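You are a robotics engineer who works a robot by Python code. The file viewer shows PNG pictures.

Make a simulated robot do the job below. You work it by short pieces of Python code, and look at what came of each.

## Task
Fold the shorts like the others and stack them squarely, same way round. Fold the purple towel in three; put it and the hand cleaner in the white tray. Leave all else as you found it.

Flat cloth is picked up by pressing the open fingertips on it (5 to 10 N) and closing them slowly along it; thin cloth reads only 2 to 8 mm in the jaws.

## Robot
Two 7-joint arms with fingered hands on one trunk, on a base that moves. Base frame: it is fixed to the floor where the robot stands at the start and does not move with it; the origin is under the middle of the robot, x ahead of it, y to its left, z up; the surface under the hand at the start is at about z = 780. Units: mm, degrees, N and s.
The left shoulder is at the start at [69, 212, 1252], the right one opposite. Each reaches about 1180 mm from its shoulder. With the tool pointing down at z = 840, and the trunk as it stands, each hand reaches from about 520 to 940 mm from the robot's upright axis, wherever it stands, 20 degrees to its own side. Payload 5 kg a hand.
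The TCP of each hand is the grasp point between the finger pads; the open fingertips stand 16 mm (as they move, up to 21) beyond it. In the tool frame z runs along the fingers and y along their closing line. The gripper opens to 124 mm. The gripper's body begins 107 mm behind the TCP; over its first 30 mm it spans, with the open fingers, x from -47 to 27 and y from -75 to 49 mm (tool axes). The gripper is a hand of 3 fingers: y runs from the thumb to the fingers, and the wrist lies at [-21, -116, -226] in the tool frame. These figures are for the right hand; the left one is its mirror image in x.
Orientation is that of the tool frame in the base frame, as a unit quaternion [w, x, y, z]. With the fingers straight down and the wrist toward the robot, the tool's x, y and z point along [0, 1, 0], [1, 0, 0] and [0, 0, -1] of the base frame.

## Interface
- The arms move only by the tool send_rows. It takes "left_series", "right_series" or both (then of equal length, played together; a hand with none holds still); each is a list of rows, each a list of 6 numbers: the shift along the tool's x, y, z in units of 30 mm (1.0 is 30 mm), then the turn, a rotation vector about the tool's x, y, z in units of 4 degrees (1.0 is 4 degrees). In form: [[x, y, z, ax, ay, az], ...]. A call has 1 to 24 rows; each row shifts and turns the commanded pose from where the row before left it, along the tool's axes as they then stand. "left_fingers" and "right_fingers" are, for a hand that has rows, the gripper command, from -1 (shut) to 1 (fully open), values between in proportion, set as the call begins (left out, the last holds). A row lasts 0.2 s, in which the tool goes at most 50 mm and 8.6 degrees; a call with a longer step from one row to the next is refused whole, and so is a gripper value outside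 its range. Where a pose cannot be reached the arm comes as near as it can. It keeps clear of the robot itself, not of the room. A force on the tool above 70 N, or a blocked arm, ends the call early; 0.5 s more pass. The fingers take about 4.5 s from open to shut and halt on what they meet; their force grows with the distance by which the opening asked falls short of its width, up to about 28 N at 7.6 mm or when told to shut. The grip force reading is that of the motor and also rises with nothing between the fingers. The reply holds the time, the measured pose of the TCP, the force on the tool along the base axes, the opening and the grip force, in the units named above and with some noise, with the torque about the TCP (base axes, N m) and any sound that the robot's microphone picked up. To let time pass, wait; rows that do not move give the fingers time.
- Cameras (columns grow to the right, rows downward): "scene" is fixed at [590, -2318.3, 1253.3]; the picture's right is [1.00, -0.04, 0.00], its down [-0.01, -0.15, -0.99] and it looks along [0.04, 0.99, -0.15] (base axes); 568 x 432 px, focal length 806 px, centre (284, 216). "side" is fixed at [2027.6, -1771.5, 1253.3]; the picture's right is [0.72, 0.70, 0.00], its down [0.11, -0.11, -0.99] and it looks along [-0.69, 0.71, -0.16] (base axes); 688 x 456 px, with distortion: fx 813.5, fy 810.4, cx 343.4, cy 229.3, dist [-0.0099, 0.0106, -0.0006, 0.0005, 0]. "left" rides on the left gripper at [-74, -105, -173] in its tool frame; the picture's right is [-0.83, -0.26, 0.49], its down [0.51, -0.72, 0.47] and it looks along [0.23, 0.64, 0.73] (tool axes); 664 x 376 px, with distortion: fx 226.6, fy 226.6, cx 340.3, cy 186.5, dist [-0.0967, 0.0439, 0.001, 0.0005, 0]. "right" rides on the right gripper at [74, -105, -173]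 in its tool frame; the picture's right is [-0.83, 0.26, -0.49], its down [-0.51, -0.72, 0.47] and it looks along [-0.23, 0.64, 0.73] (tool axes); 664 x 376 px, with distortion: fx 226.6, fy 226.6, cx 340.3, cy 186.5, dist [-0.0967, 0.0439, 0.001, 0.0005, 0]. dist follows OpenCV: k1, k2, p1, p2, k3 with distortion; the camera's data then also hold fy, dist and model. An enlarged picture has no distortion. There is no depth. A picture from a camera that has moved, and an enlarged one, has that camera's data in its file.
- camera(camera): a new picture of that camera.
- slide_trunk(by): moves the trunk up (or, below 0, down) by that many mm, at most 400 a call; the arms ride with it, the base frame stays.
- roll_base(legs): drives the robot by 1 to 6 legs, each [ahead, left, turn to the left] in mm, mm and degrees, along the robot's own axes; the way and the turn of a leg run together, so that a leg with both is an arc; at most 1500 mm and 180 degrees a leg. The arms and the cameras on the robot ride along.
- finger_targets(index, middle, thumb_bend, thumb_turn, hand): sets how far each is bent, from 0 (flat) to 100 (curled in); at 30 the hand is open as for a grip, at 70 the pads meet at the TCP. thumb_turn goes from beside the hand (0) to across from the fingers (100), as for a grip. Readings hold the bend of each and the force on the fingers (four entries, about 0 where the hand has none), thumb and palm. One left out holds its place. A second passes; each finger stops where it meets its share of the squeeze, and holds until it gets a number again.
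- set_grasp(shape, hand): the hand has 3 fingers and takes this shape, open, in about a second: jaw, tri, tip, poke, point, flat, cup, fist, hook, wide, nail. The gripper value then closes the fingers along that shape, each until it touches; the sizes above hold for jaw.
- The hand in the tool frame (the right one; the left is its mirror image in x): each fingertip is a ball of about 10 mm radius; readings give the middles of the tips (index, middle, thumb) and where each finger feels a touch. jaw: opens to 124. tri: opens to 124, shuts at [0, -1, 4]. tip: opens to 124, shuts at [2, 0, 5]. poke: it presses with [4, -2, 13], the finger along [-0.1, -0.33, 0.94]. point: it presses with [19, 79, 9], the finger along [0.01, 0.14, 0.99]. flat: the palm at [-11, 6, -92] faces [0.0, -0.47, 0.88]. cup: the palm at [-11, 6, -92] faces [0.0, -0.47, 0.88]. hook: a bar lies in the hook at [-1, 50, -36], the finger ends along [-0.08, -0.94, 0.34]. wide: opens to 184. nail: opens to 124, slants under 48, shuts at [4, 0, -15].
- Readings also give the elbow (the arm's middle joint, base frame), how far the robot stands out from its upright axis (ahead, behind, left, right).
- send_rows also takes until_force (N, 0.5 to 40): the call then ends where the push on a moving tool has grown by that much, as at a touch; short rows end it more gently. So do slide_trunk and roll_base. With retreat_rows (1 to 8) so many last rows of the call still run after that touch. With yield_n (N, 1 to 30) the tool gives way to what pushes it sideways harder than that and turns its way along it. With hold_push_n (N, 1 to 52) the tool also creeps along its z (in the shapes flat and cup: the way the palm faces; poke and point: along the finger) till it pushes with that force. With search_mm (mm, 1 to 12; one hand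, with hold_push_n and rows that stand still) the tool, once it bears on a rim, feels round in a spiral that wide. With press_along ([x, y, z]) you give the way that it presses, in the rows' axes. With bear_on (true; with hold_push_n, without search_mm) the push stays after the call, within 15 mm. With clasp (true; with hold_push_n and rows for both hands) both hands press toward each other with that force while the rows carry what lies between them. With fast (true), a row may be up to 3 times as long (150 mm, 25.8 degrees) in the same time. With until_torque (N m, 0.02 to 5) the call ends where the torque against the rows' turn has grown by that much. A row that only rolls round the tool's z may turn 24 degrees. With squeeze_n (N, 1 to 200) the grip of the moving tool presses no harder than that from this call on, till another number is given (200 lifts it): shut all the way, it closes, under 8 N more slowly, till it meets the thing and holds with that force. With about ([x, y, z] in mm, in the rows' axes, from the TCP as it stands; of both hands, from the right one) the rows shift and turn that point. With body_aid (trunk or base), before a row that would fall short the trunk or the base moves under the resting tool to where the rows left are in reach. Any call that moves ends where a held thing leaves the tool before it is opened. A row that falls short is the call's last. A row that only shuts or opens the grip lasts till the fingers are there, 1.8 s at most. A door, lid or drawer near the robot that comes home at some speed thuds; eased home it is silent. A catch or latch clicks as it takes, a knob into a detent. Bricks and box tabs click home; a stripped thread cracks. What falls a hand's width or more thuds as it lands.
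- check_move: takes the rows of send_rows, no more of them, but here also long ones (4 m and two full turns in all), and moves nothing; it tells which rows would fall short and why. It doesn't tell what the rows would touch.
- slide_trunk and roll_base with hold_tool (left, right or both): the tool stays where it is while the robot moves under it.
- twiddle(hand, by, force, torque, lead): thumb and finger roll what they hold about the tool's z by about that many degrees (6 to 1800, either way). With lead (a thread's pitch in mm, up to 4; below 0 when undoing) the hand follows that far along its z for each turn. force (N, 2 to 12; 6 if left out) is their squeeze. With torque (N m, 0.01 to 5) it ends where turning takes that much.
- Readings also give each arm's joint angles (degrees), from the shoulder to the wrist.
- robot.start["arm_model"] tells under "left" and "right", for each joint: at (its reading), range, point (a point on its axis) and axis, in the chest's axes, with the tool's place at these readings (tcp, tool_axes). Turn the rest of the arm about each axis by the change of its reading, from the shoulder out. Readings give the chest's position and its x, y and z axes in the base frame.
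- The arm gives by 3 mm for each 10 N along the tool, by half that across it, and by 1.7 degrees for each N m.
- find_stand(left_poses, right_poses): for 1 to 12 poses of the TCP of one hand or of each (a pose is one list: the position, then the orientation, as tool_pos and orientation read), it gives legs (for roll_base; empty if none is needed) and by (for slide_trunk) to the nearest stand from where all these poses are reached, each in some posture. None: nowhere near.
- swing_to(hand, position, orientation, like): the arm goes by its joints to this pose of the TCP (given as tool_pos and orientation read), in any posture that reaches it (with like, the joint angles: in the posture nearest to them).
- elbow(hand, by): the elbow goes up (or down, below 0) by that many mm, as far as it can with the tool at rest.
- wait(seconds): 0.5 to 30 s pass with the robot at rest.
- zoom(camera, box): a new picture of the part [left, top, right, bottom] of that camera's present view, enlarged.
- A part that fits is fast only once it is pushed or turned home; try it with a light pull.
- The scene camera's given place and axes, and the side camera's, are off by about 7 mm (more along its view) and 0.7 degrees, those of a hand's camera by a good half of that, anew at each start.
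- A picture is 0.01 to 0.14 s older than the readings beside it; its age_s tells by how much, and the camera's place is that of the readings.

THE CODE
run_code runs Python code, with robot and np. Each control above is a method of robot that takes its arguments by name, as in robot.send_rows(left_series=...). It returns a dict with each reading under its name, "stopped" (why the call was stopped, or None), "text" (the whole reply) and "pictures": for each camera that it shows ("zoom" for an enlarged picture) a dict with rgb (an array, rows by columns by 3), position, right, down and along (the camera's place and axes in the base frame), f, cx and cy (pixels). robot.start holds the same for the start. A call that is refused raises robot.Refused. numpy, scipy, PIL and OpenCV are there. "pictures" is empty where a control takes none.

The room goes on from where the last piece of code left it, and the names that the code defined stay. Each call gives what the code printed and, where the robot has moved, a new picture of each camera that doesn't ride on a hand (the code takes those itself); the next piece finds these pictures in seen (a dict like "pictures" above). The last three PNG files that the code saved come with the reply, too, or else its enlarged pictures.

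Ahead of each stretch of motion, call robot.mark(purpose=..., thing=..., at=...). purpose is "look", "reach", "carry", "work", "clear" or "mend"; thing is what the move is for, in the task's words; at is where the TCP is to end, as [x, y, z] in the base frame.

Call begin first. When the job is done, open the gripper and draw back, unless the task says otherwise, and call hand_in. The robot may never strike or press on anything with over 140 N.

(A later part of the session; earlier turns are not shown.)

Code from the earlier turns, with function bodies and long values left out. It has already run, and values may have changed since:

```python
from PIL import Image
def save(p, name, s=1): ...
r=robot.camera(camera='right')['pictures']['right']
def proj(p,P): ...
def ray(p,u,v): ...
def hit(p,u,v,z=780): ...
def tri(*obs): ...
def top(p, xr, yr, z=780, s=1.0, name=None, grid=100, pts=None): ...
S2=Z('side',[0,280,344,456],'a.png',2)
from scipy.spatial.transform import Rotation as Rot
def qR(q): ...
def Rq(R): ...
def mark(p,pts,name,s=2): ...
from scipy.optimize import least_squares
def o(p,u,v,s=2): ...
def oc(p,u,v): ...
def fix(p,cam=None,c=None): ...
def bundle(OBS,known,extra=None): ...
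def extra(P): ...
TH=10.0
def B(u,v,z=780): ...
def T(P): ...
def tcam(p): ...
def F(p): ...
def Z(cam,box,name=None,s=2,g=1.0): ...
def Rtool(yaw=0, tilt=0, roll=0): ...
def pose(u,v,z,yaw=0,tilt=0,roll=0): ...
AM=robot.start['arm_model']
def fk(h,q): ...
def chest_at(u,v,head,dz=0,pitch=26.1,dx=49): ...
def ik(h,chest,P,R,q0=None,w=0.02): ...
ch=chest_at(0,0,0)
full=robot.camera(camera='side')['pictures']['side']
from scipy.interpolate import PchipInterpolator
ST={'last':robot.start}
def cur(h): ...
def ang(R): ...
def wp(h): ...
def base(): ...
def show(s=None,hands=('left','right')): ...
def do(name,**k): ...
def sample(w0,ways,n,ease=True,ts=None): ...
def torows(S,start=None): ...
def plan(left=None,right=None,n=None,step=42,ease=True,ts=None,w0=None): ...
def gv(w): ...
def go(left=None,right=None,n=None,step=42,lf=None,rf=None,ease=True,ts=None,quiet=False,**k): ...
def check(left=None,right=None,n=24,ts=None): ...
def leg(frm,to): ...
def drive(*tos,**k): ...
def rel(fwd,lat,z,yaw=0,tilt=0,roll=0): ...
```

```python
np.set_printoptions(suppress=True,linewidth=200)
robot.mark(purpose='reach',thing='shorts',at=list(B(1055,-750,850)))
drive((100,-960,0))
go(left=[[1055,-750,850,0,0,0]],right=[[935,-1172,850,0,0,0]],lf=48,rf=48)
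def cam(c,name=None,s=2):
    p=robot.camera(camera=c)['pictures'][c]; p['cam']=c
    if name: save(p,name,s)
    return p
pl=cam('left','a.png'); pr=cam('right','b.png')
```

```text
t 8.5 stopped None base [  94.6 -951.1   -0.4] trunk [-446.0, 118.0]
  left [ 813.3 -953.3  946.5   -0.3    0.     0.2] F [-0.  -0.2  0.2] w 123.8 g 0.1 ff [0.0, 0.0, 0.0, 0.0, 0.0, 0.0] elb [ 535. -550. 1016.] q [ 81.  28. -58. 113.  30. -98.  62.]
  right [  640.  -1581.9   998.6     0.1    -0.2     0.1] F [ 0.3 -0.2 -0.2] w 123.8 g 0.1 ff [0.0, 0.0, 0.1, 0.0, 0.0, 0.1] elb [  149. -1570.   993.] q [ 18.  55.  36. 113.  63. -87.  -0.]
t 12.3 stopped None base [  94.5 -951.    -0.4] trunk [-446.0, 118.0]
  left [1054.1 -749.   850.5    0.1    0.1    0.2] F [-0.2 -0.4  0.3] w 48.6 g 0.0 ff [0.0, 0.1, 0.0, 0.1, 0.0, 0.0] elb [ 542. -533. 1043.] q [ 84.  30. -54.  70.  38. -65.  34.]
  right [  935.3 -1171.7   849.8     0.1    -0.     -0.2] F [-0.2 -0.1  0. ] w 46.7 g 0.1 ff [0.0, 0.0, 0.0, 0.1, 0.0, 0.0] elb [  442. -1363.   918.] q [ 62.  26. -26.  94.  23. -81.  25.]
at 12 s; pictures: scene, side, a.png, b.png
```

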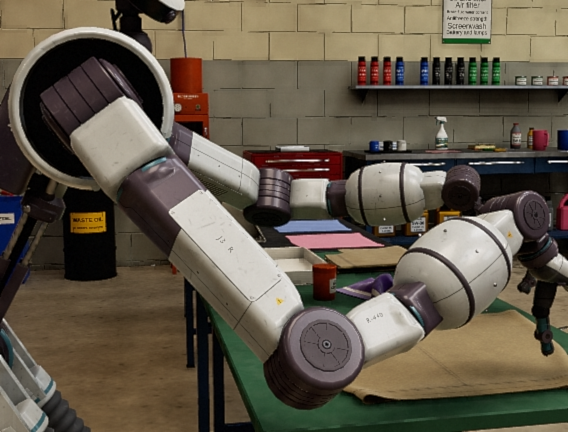

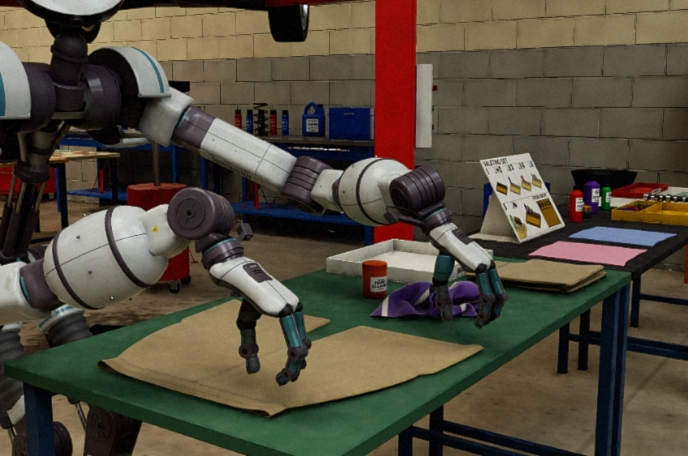

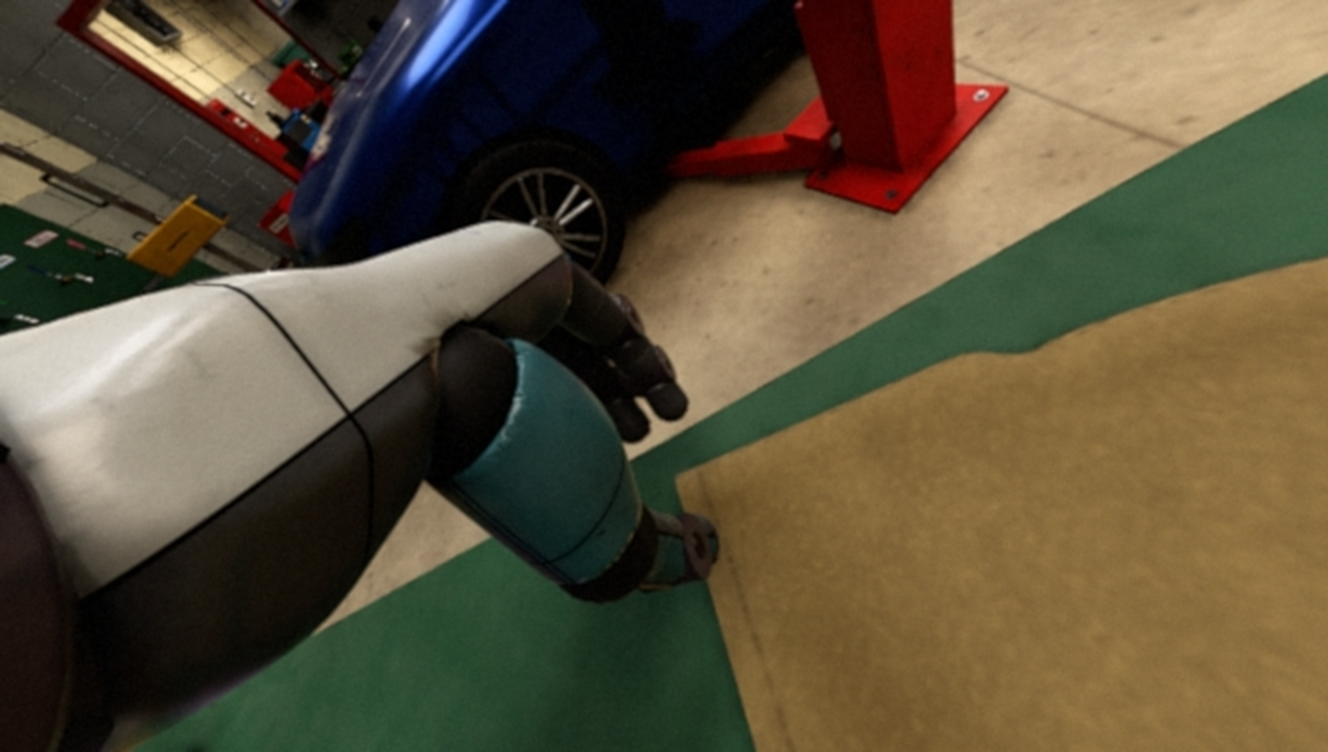

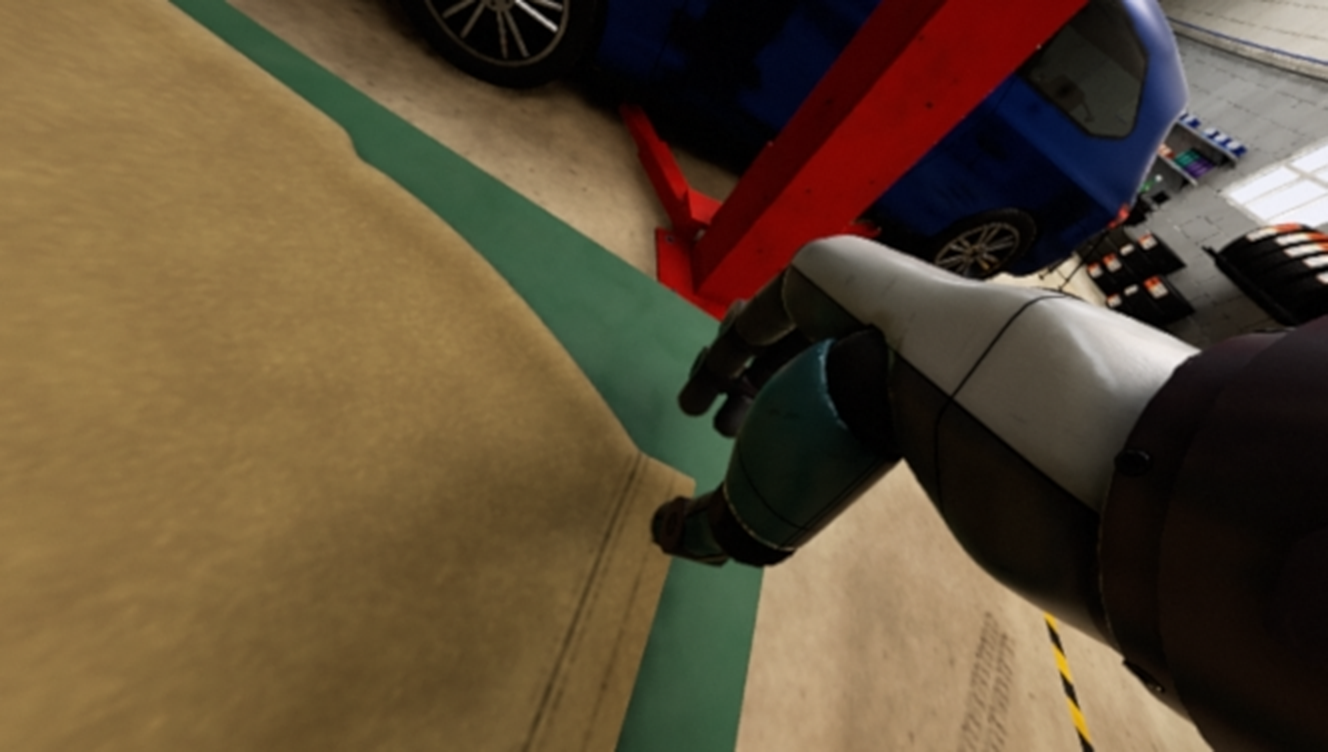

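```python
def tipsT(h):
    P,R=cur(h); return [T(P+R@np.array(t)) for t in ST['last'][h+'_fingertips']]
for h in('left','right'): print(h,np.round(tipsT(h),1),ST['last'][h+'_fingertips'])
print('hem corner',hit(F(pl),676/2,477/2,789).round(1),hit(tcam(pl),676/2,477/2,789).round(1))
print('waist corner',hit(F(pr),694/2,482/2,791).round(1),hit(tcam(pr),694/2,482/2,791).round(1), hit(F(pr),641/2,451/2,789).round(1))
a=top(F(pl),(900,1150),(-950,-680),z=787,s=2.5,grid=50,pts=tipsT('left'));b=top(F(pr),(850,1100),(-1270,-1000),z=787,s=2.5,grid=50,pts=tipsT('right'))
Image.fromarray(np.hstack([a,b])).save('a.png')
q=Z('side',[230,320,340,425]); mark(F(q),tipsT('right'),'b.png')
q2=Z('side',[410,270,530,360]); mark(F(q2),tipsT('left'),'c.png')
```

```text
left [[1088.3 -756.4  845.4]
 [1088.  -734.1  845.4]
 [1019.1 -749.   848.3]] [[-7.5, 34.1, 5.1], [14.8, 33.9, 5.2], [0.1, -35.1, 2.1]]
right [[  969.2 -1163.3   844.8]
 [  969.  -1186.6   844.9]
 [  900.7 -1171.7   846.2]] [[8.4, 33.9, 5.0], [-14.9, 33.6, 4.9], [0.1, -34.6, 3.6]]
hem corner [1081.7 -724.2  789. ] [1083.3 -723.3  789. ]
waist corner [  959.1 -1206.2   791. ] [  962.5 -1205.2   791. ] [  961.9 -1166.8   789. ]
at 12 s; pictures: a.png, b.png, c.png
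```

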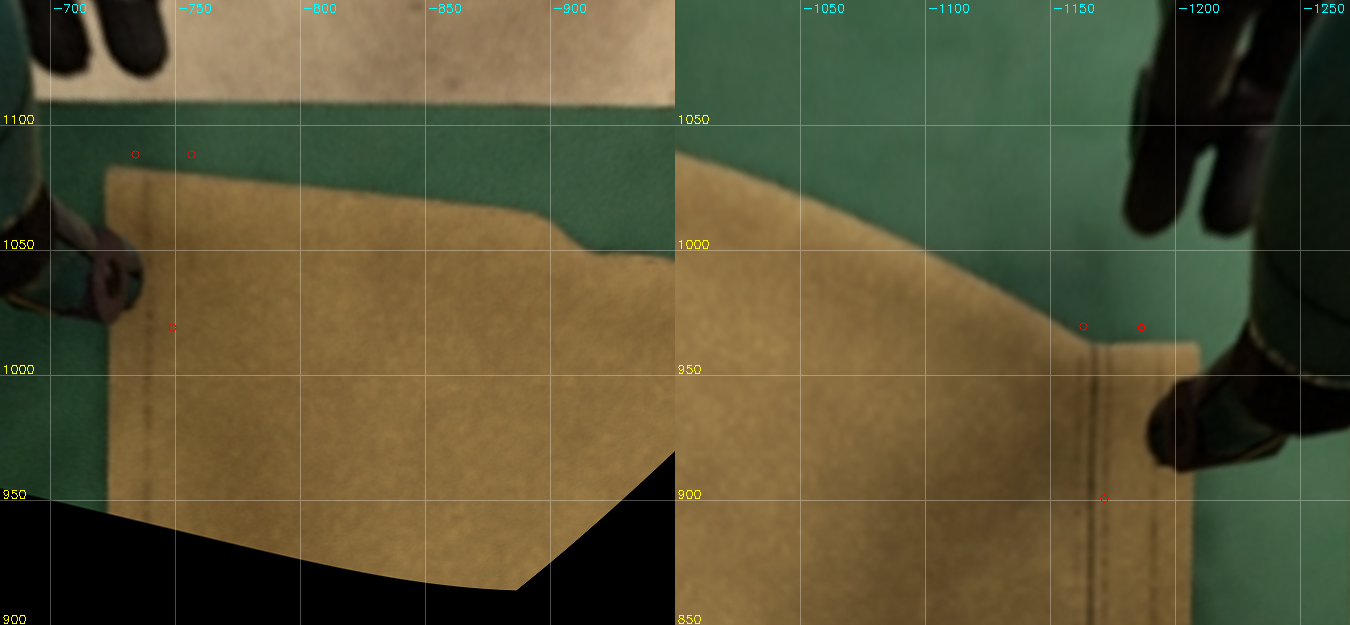

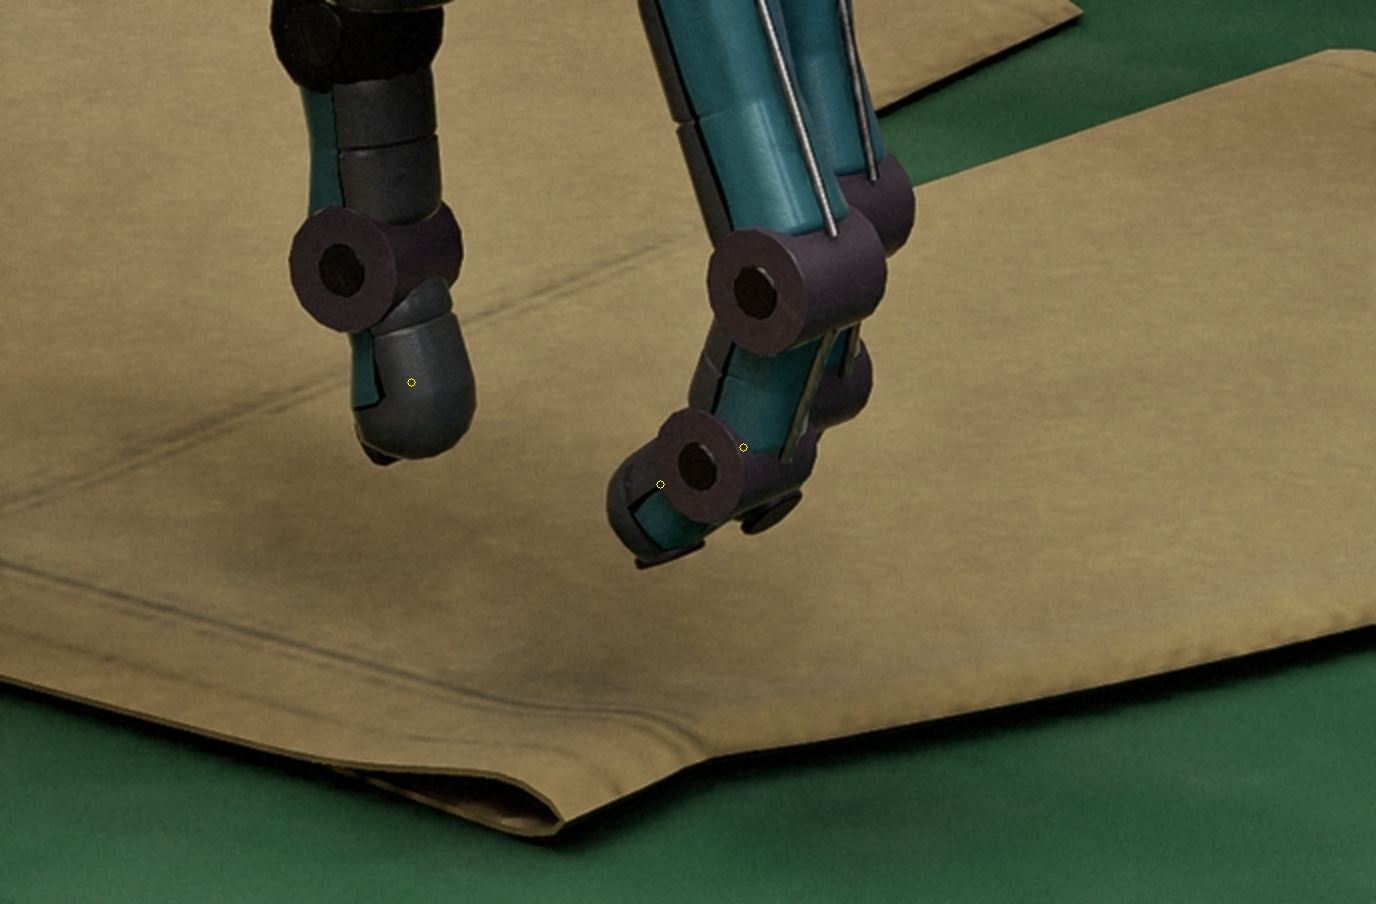

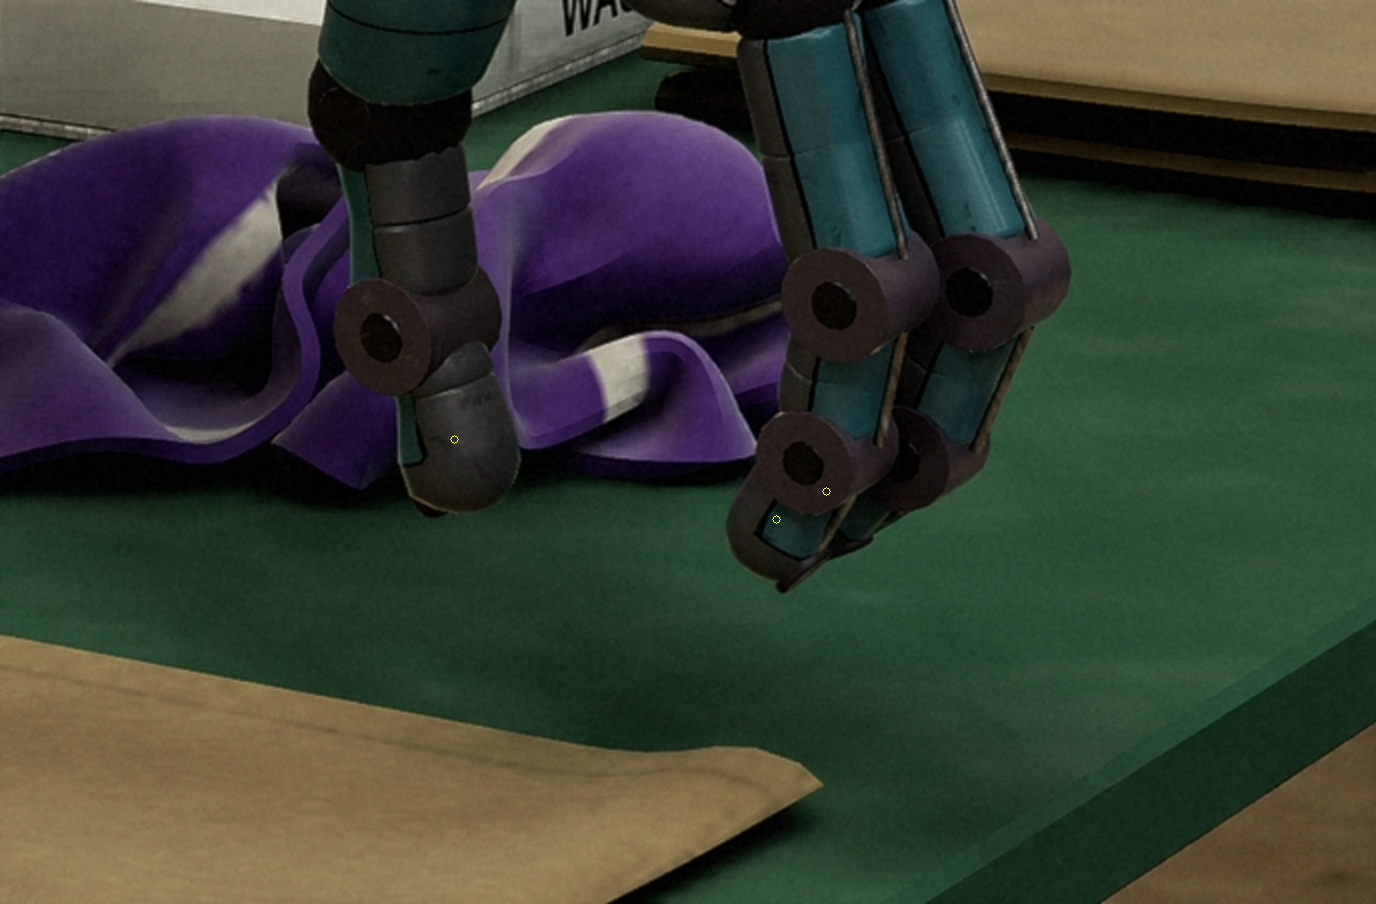

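```python
robot.mark(purpose='reach',thing='shorts',at=list(B(1061,-753,798)))
go(left=[[1061,-753,805,0,0,0]],right=[[941,-1178,805,0,0,0]],n=5)
Z6=[0.0]*6
s=do('send_rows',left_series=[Z6]*5,right_series=[Z6]*5,hold_push_n=6); show()
for h in('left','right'): print(h,np.round(tipsT(h),1))
q=Z('side',[230,345,340,425],'a.png'); q2=Z('side',[420,300,520,370],'b.png')
```

```text
t 13.6 stopped None base [  94.5 -951.    -0.4] trunk [-446.0, 118.0]
  left [1060.9 -753.2  804.7    0.1   -0.1   -0.4] F [ 0.1 -0.   0. ] w 48.6 g 0.1 ff [0.0, 0.0, 0.0, 0.0, 0.0, 0.0] elb [ 541. -550. 1027.] q [ 82.  28. -54.  66.  37. -61.  32.]
  right [  941.2 -1178.9   805.7     0.1    -0.     -0.2] F [-0.1  0.3 -0.3] w 46.7 g 0.0 ff [0.0, 0.0, 0.0, 0.0, 0.1, 0.0] elb [  431. -1361.   907.] q [ 60.  26. -27.  90.  22. -76.  24.]
t 14.8 stopped None base [  94.5 -951.1   -0.4] trunk [-446.0, 118.0]
  left [1060.3 -753.2  797.7    0.1   -0.1   -0.4] F [ 0.2 -0.   5.6] w 48.6 g 0.1 ff [0.0, 0.0, 0.0, 0.1, 0.0, 0.1] elb [ 540. -552. 1024.] q [ 82.  27. -54.  65.  37. -60.  32.]
  right [  940.4 -1178.8   799.6    -0.3     0.1    -0.1] F [0.8 0.1 5.4] w 47.0 g 0.1 ff [0.0, 0.0, 0.1, 0.0, 0.1, 0.0] elb [  430. -1358.   905.] q [ 60.  25. -27.  90.  22. -76.  24.]
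left [[1094.4 -760.6  792.6]
 [1094.2 -738.3  792.3]
 [1025.9 -753.6  795. ]]
right [[  974.3 -1170.6   794.6]
 [  973.9 -1193.9   794.8]
 [  906.6 -1178.3   795.9]]
at 15 s; pictures: scene, side, a.png, b.png
```

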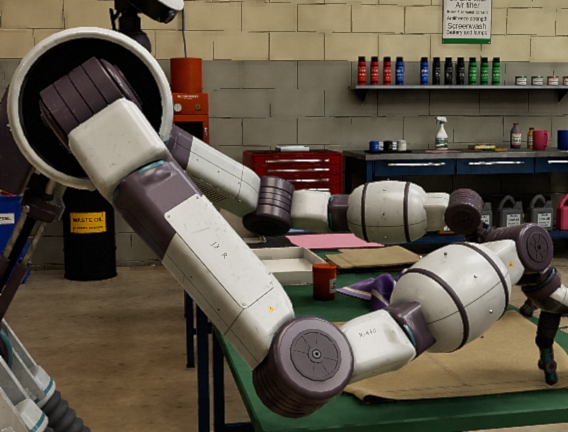

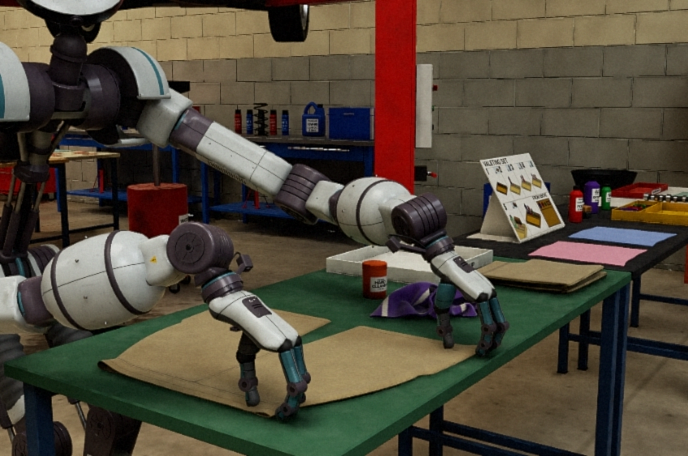

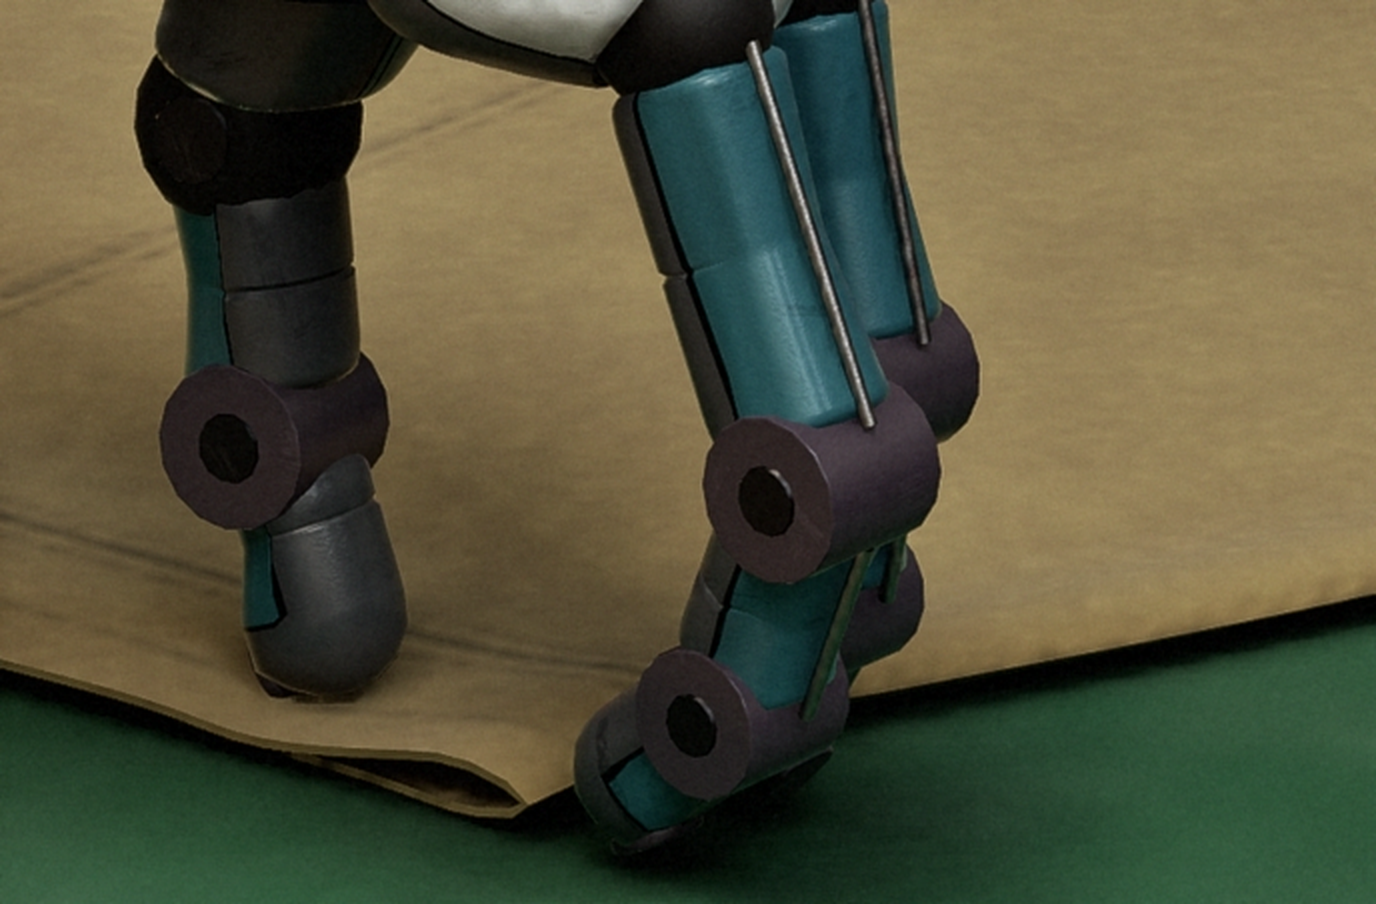

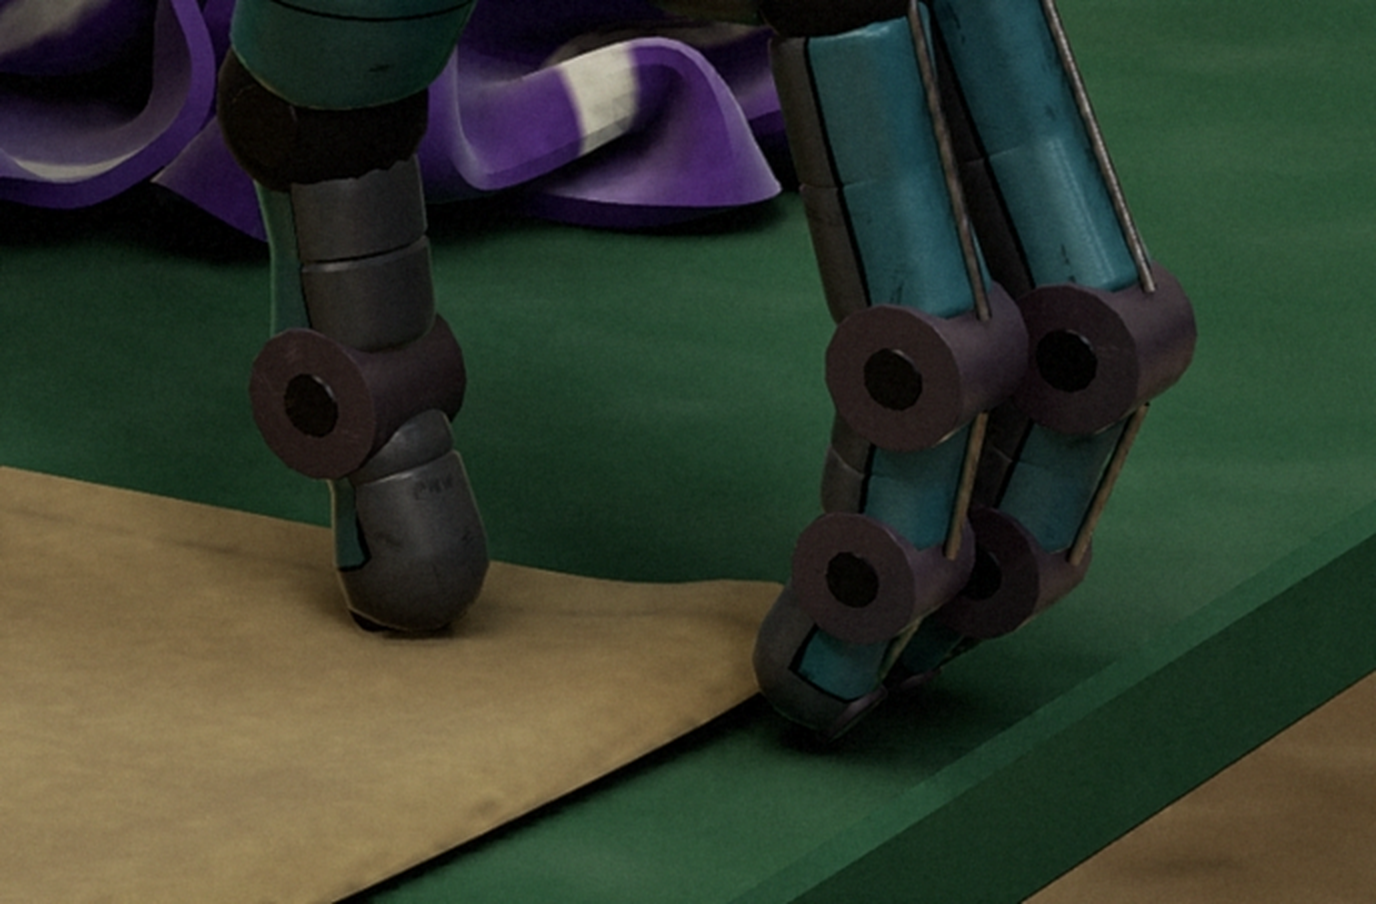

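```python
robot.mark(purpose='work',thing='shorts',at=list(B(1043,-753,798)))
rows=[[0,-2.5/30,0,0,0,0]]*7+[Z6]*5
s=do('send_rows',left_series=rows,right_series=rows,hold_push_n=6,left_fingers=-1,right_fingers=-1); show()
for h in('left','right'): print(h,np.round(tipsT(h),1))
print(s['text'])
q=Z('side',[220,345,330,425],'a.png'); q2=Z('side',[410,300,510,370],'b.png'); q3=Z('left',[300,170,440,310],'c.png')
```

```text
t 17.6 stopped None base [  94.5 -951.1   -0.4] trunk [-446.0, 118.0]
  left [1043.  -753.6  798.2    0.1   -0.1   -0.4] F [-1.1 -0.6  4.3] w 0.0 g 28.4 ff [0.1, 0.1, 0.0, 0.1, 0.1, 0.1] elb [ 530. -539. 1018.] q [ 80.  29. -54.  69.  36. -62.  34.]
  right [  923.7 -1177.9   799.5    -0.3     0.2    -0. ] F [-0.1  0.8  5.6] w 0.0 g 27.9 ff [0.0, 0.0, 0.1, 0.0, 0.0, 0.1] elb [  416. -1365.   899.] q [ 58.  26. -26.  93.  21. -76.  26.]
left [[1048.2 -761.6  792.8]
 [1044.3 -737.4  794.3]
 [1029.7 -754.3  794.7]]
right [[  931.3 -1165.3   794.6]
 [  928.6 -1193.    794.5]
 [  913.  -1177.3   795.9]]
clock: 17.6
left_tool_pos: [1158.0, -561.0, 798.2]
left_orientation: [0.002, 0.642, 0.767, -0.003]
left_wrist_force: [-1.0, -0.8, 4.3]
left_mean force: [-0.5, -0.56, 6.77]
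left_ft_torque: [-0.05, 0.04, -0.01]
left_gripper_width: 0.0
left_grasp_force: 28.4
left_shape: jaw
left_bend: [70.0, 72.0, 70.0, 100.0]
left_finger forces: [0.1, 0.1, 0.0, 0.1, 0.1, 0.1]
left_fingertips: [[-8.0, 5.2, 5.4], [16.2, 1.4, 3.8], [-0.7, -13.3, 3.5]]
left_joint angles: [80.5, 29.0, -53.6, 69.2, 36.0, -61.5, 34.2]
left_elbow: [615.1, -439.0, 1017.9]
right_tool_pos: [1114.2, -999.6, 799.5]
right_orientation: [0.001, 0.645, 0.764, 0.001]
right_wrist_force: [-0.2, 0.8, 5.6]
right_mean force: [0.39, 1.36, 5.74]
right_ft_torque: [-0.05, 0.06, 0.0]
right_gripper_width: 0.0
right_grasp_force: 27.9
right_shape: jaw
right_bend: [70.0, 71.0, 70.0, 100.0]
right_finger forces: [0.0, 0.0, 0.1, 0.0, 0.0, 0.1]
right_fingertips: [[12.6, 7.5, 4.9], [-15.1, 5.0, 5.0], [0.5, -10.7, 3.6]]
right_joint angles: [58.0, 26.2, -26.3, 92.8, 21.4, -76.5, 25.5]
right_elbow: [646.9, -1272.0, 899.0]
left joints allow a turn about the tool's z of: [80.0, -100.0]
right joints allow a turn about the tool's z of: [180.0, -190.0]
trunk travel left (down, up): [-446.0, 118.0]
robot x, y, heading: [258.2, -920.2, 9.6]
stands out: [1000.0, 260.0, 510.0, 500.0]
chest position: [306.4, -914.7, 1261.0]
chest axes: [[0.8862, 0.1491, -0.4387], [-0.1659, 0.9861, 0.0], [0.4326, 0.0728, 0.8986]]
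at 18 s; pictures: scene, side, a.png, b.png, c.png
```

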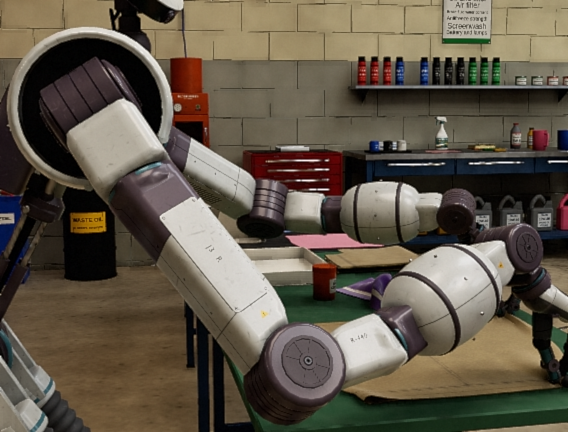

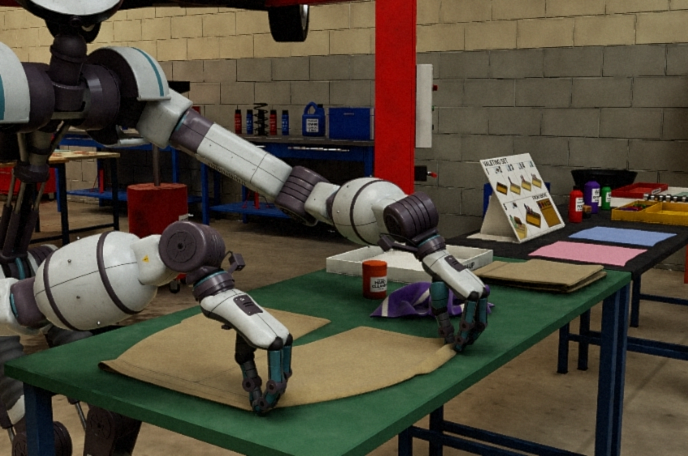

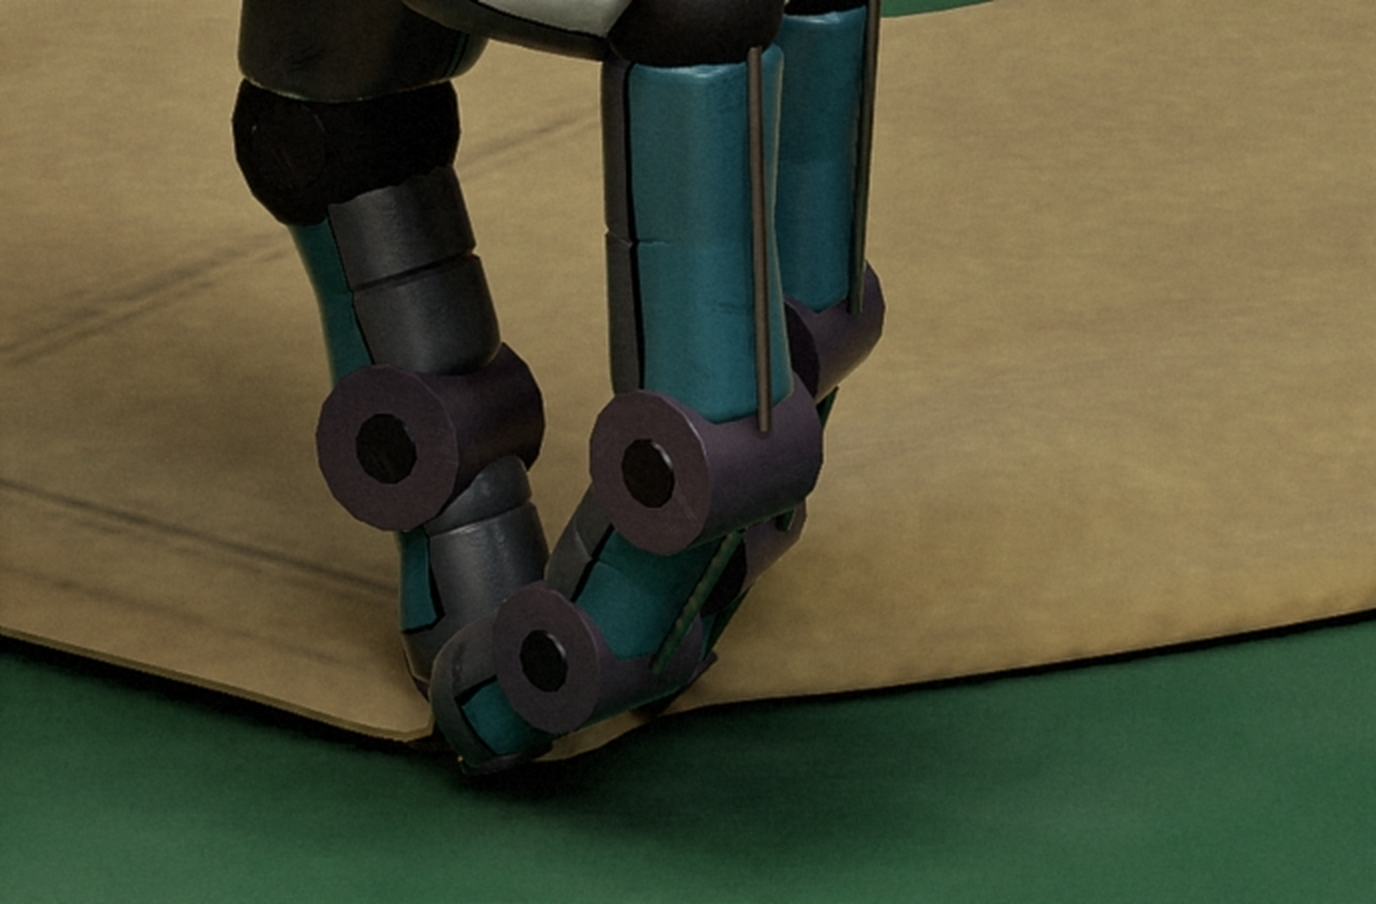

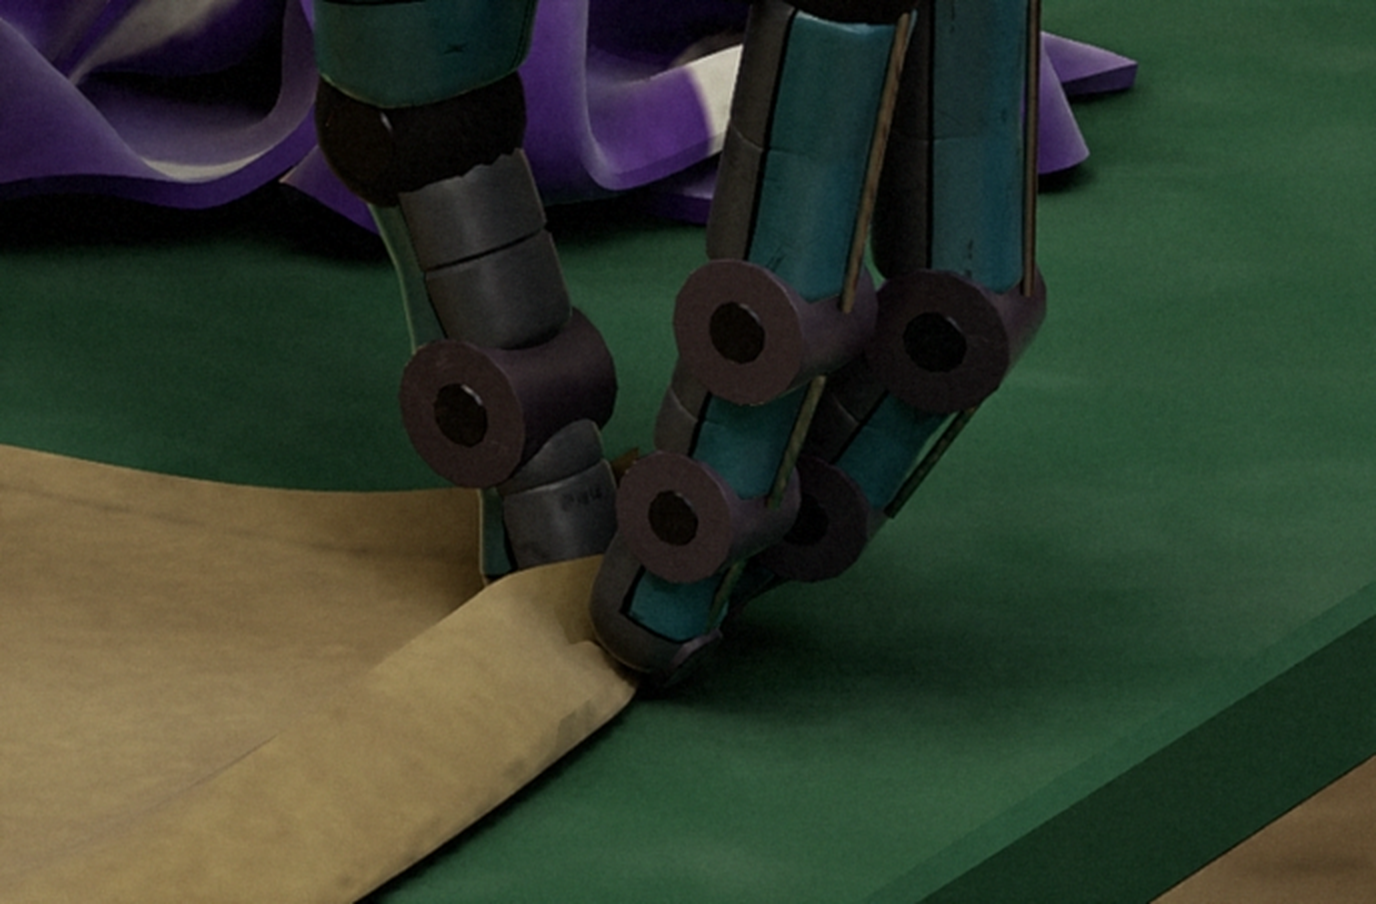

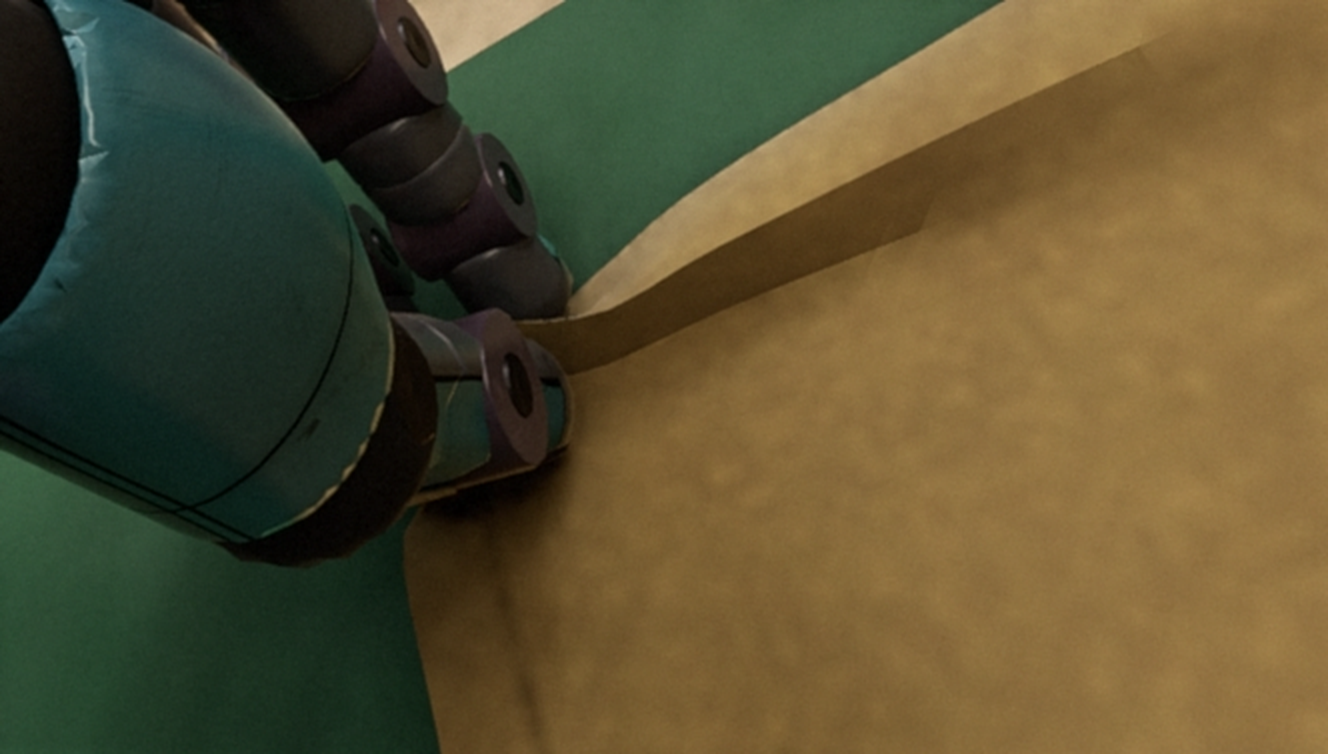

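```python
q3=Z('right',[260,170,400,310],'c.png',2,0.7)
q4=Z('scene',[510,340,568,400],'b.png',2,0.7)
```

```text
at 18 s; pictures: c.png, b.png
```

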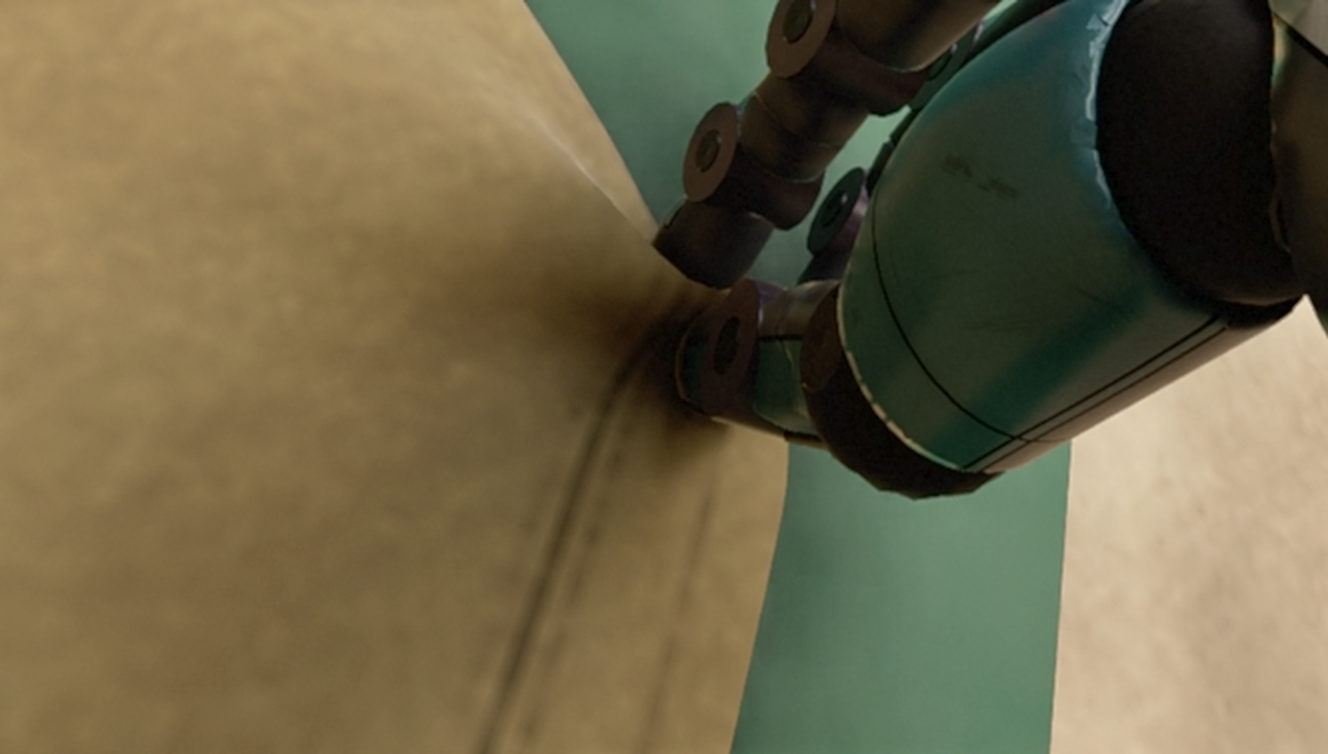

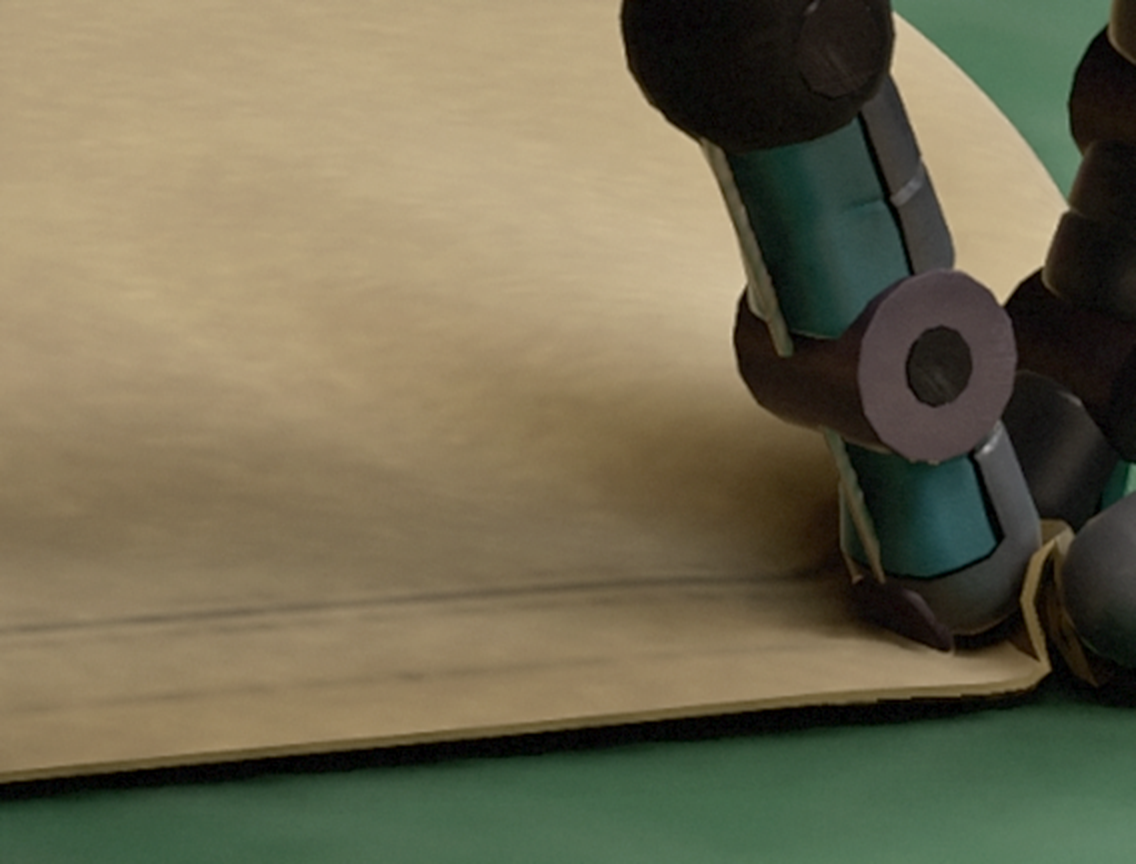

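```python
robot.mark(purpose='work',thing='shorts',at=list(B(850,-753,1028)))
go(left=[[1025,-753,855,0,0,0],[955,-753,965,0,0,0],[850,-753,1028,0,5,0]],right=[[914,-1178,833,0,0,0],[885,-1178,885,0,0,0],[842,-1178,918,0,5,0]],n=13,ts=[0,1,3,5])
q=Z('side',[90,200,520,430],'a.png'); q4=Z('scene',[330,230,568,420],'b.png',2)
```

```text
t 20.9 stopped None base [  94.5 -951.1   -0.4] trunk [-446.0, 118.0]
  left [ 849.8 -752.2 1024.9   -0.1    5.     0.5] F [ 0.5 -0.7 -0.7] w 0.0 g 28.6 ff [0.0, 0.1, 0.1, 0.0, 0.0, 0.0] elb [ 460. -410. 1074.] q [ 81.  47. -47. 116.  40. -88.  50.]
  right [  841.4 -1178.1   914.5    -0.      4.8     0.1] F [ 0.2  1.1 -0.8] w 0.0 g 27.9 ff [0.0, 0.1, 0.0, 0.1, 0.0, 0.0] elb [  386. -1405.   904.] q [ 55.  31. -22. 114.  23. -88.  30.]
at 21 s; pictures: scene, side, a.png, b.png
```

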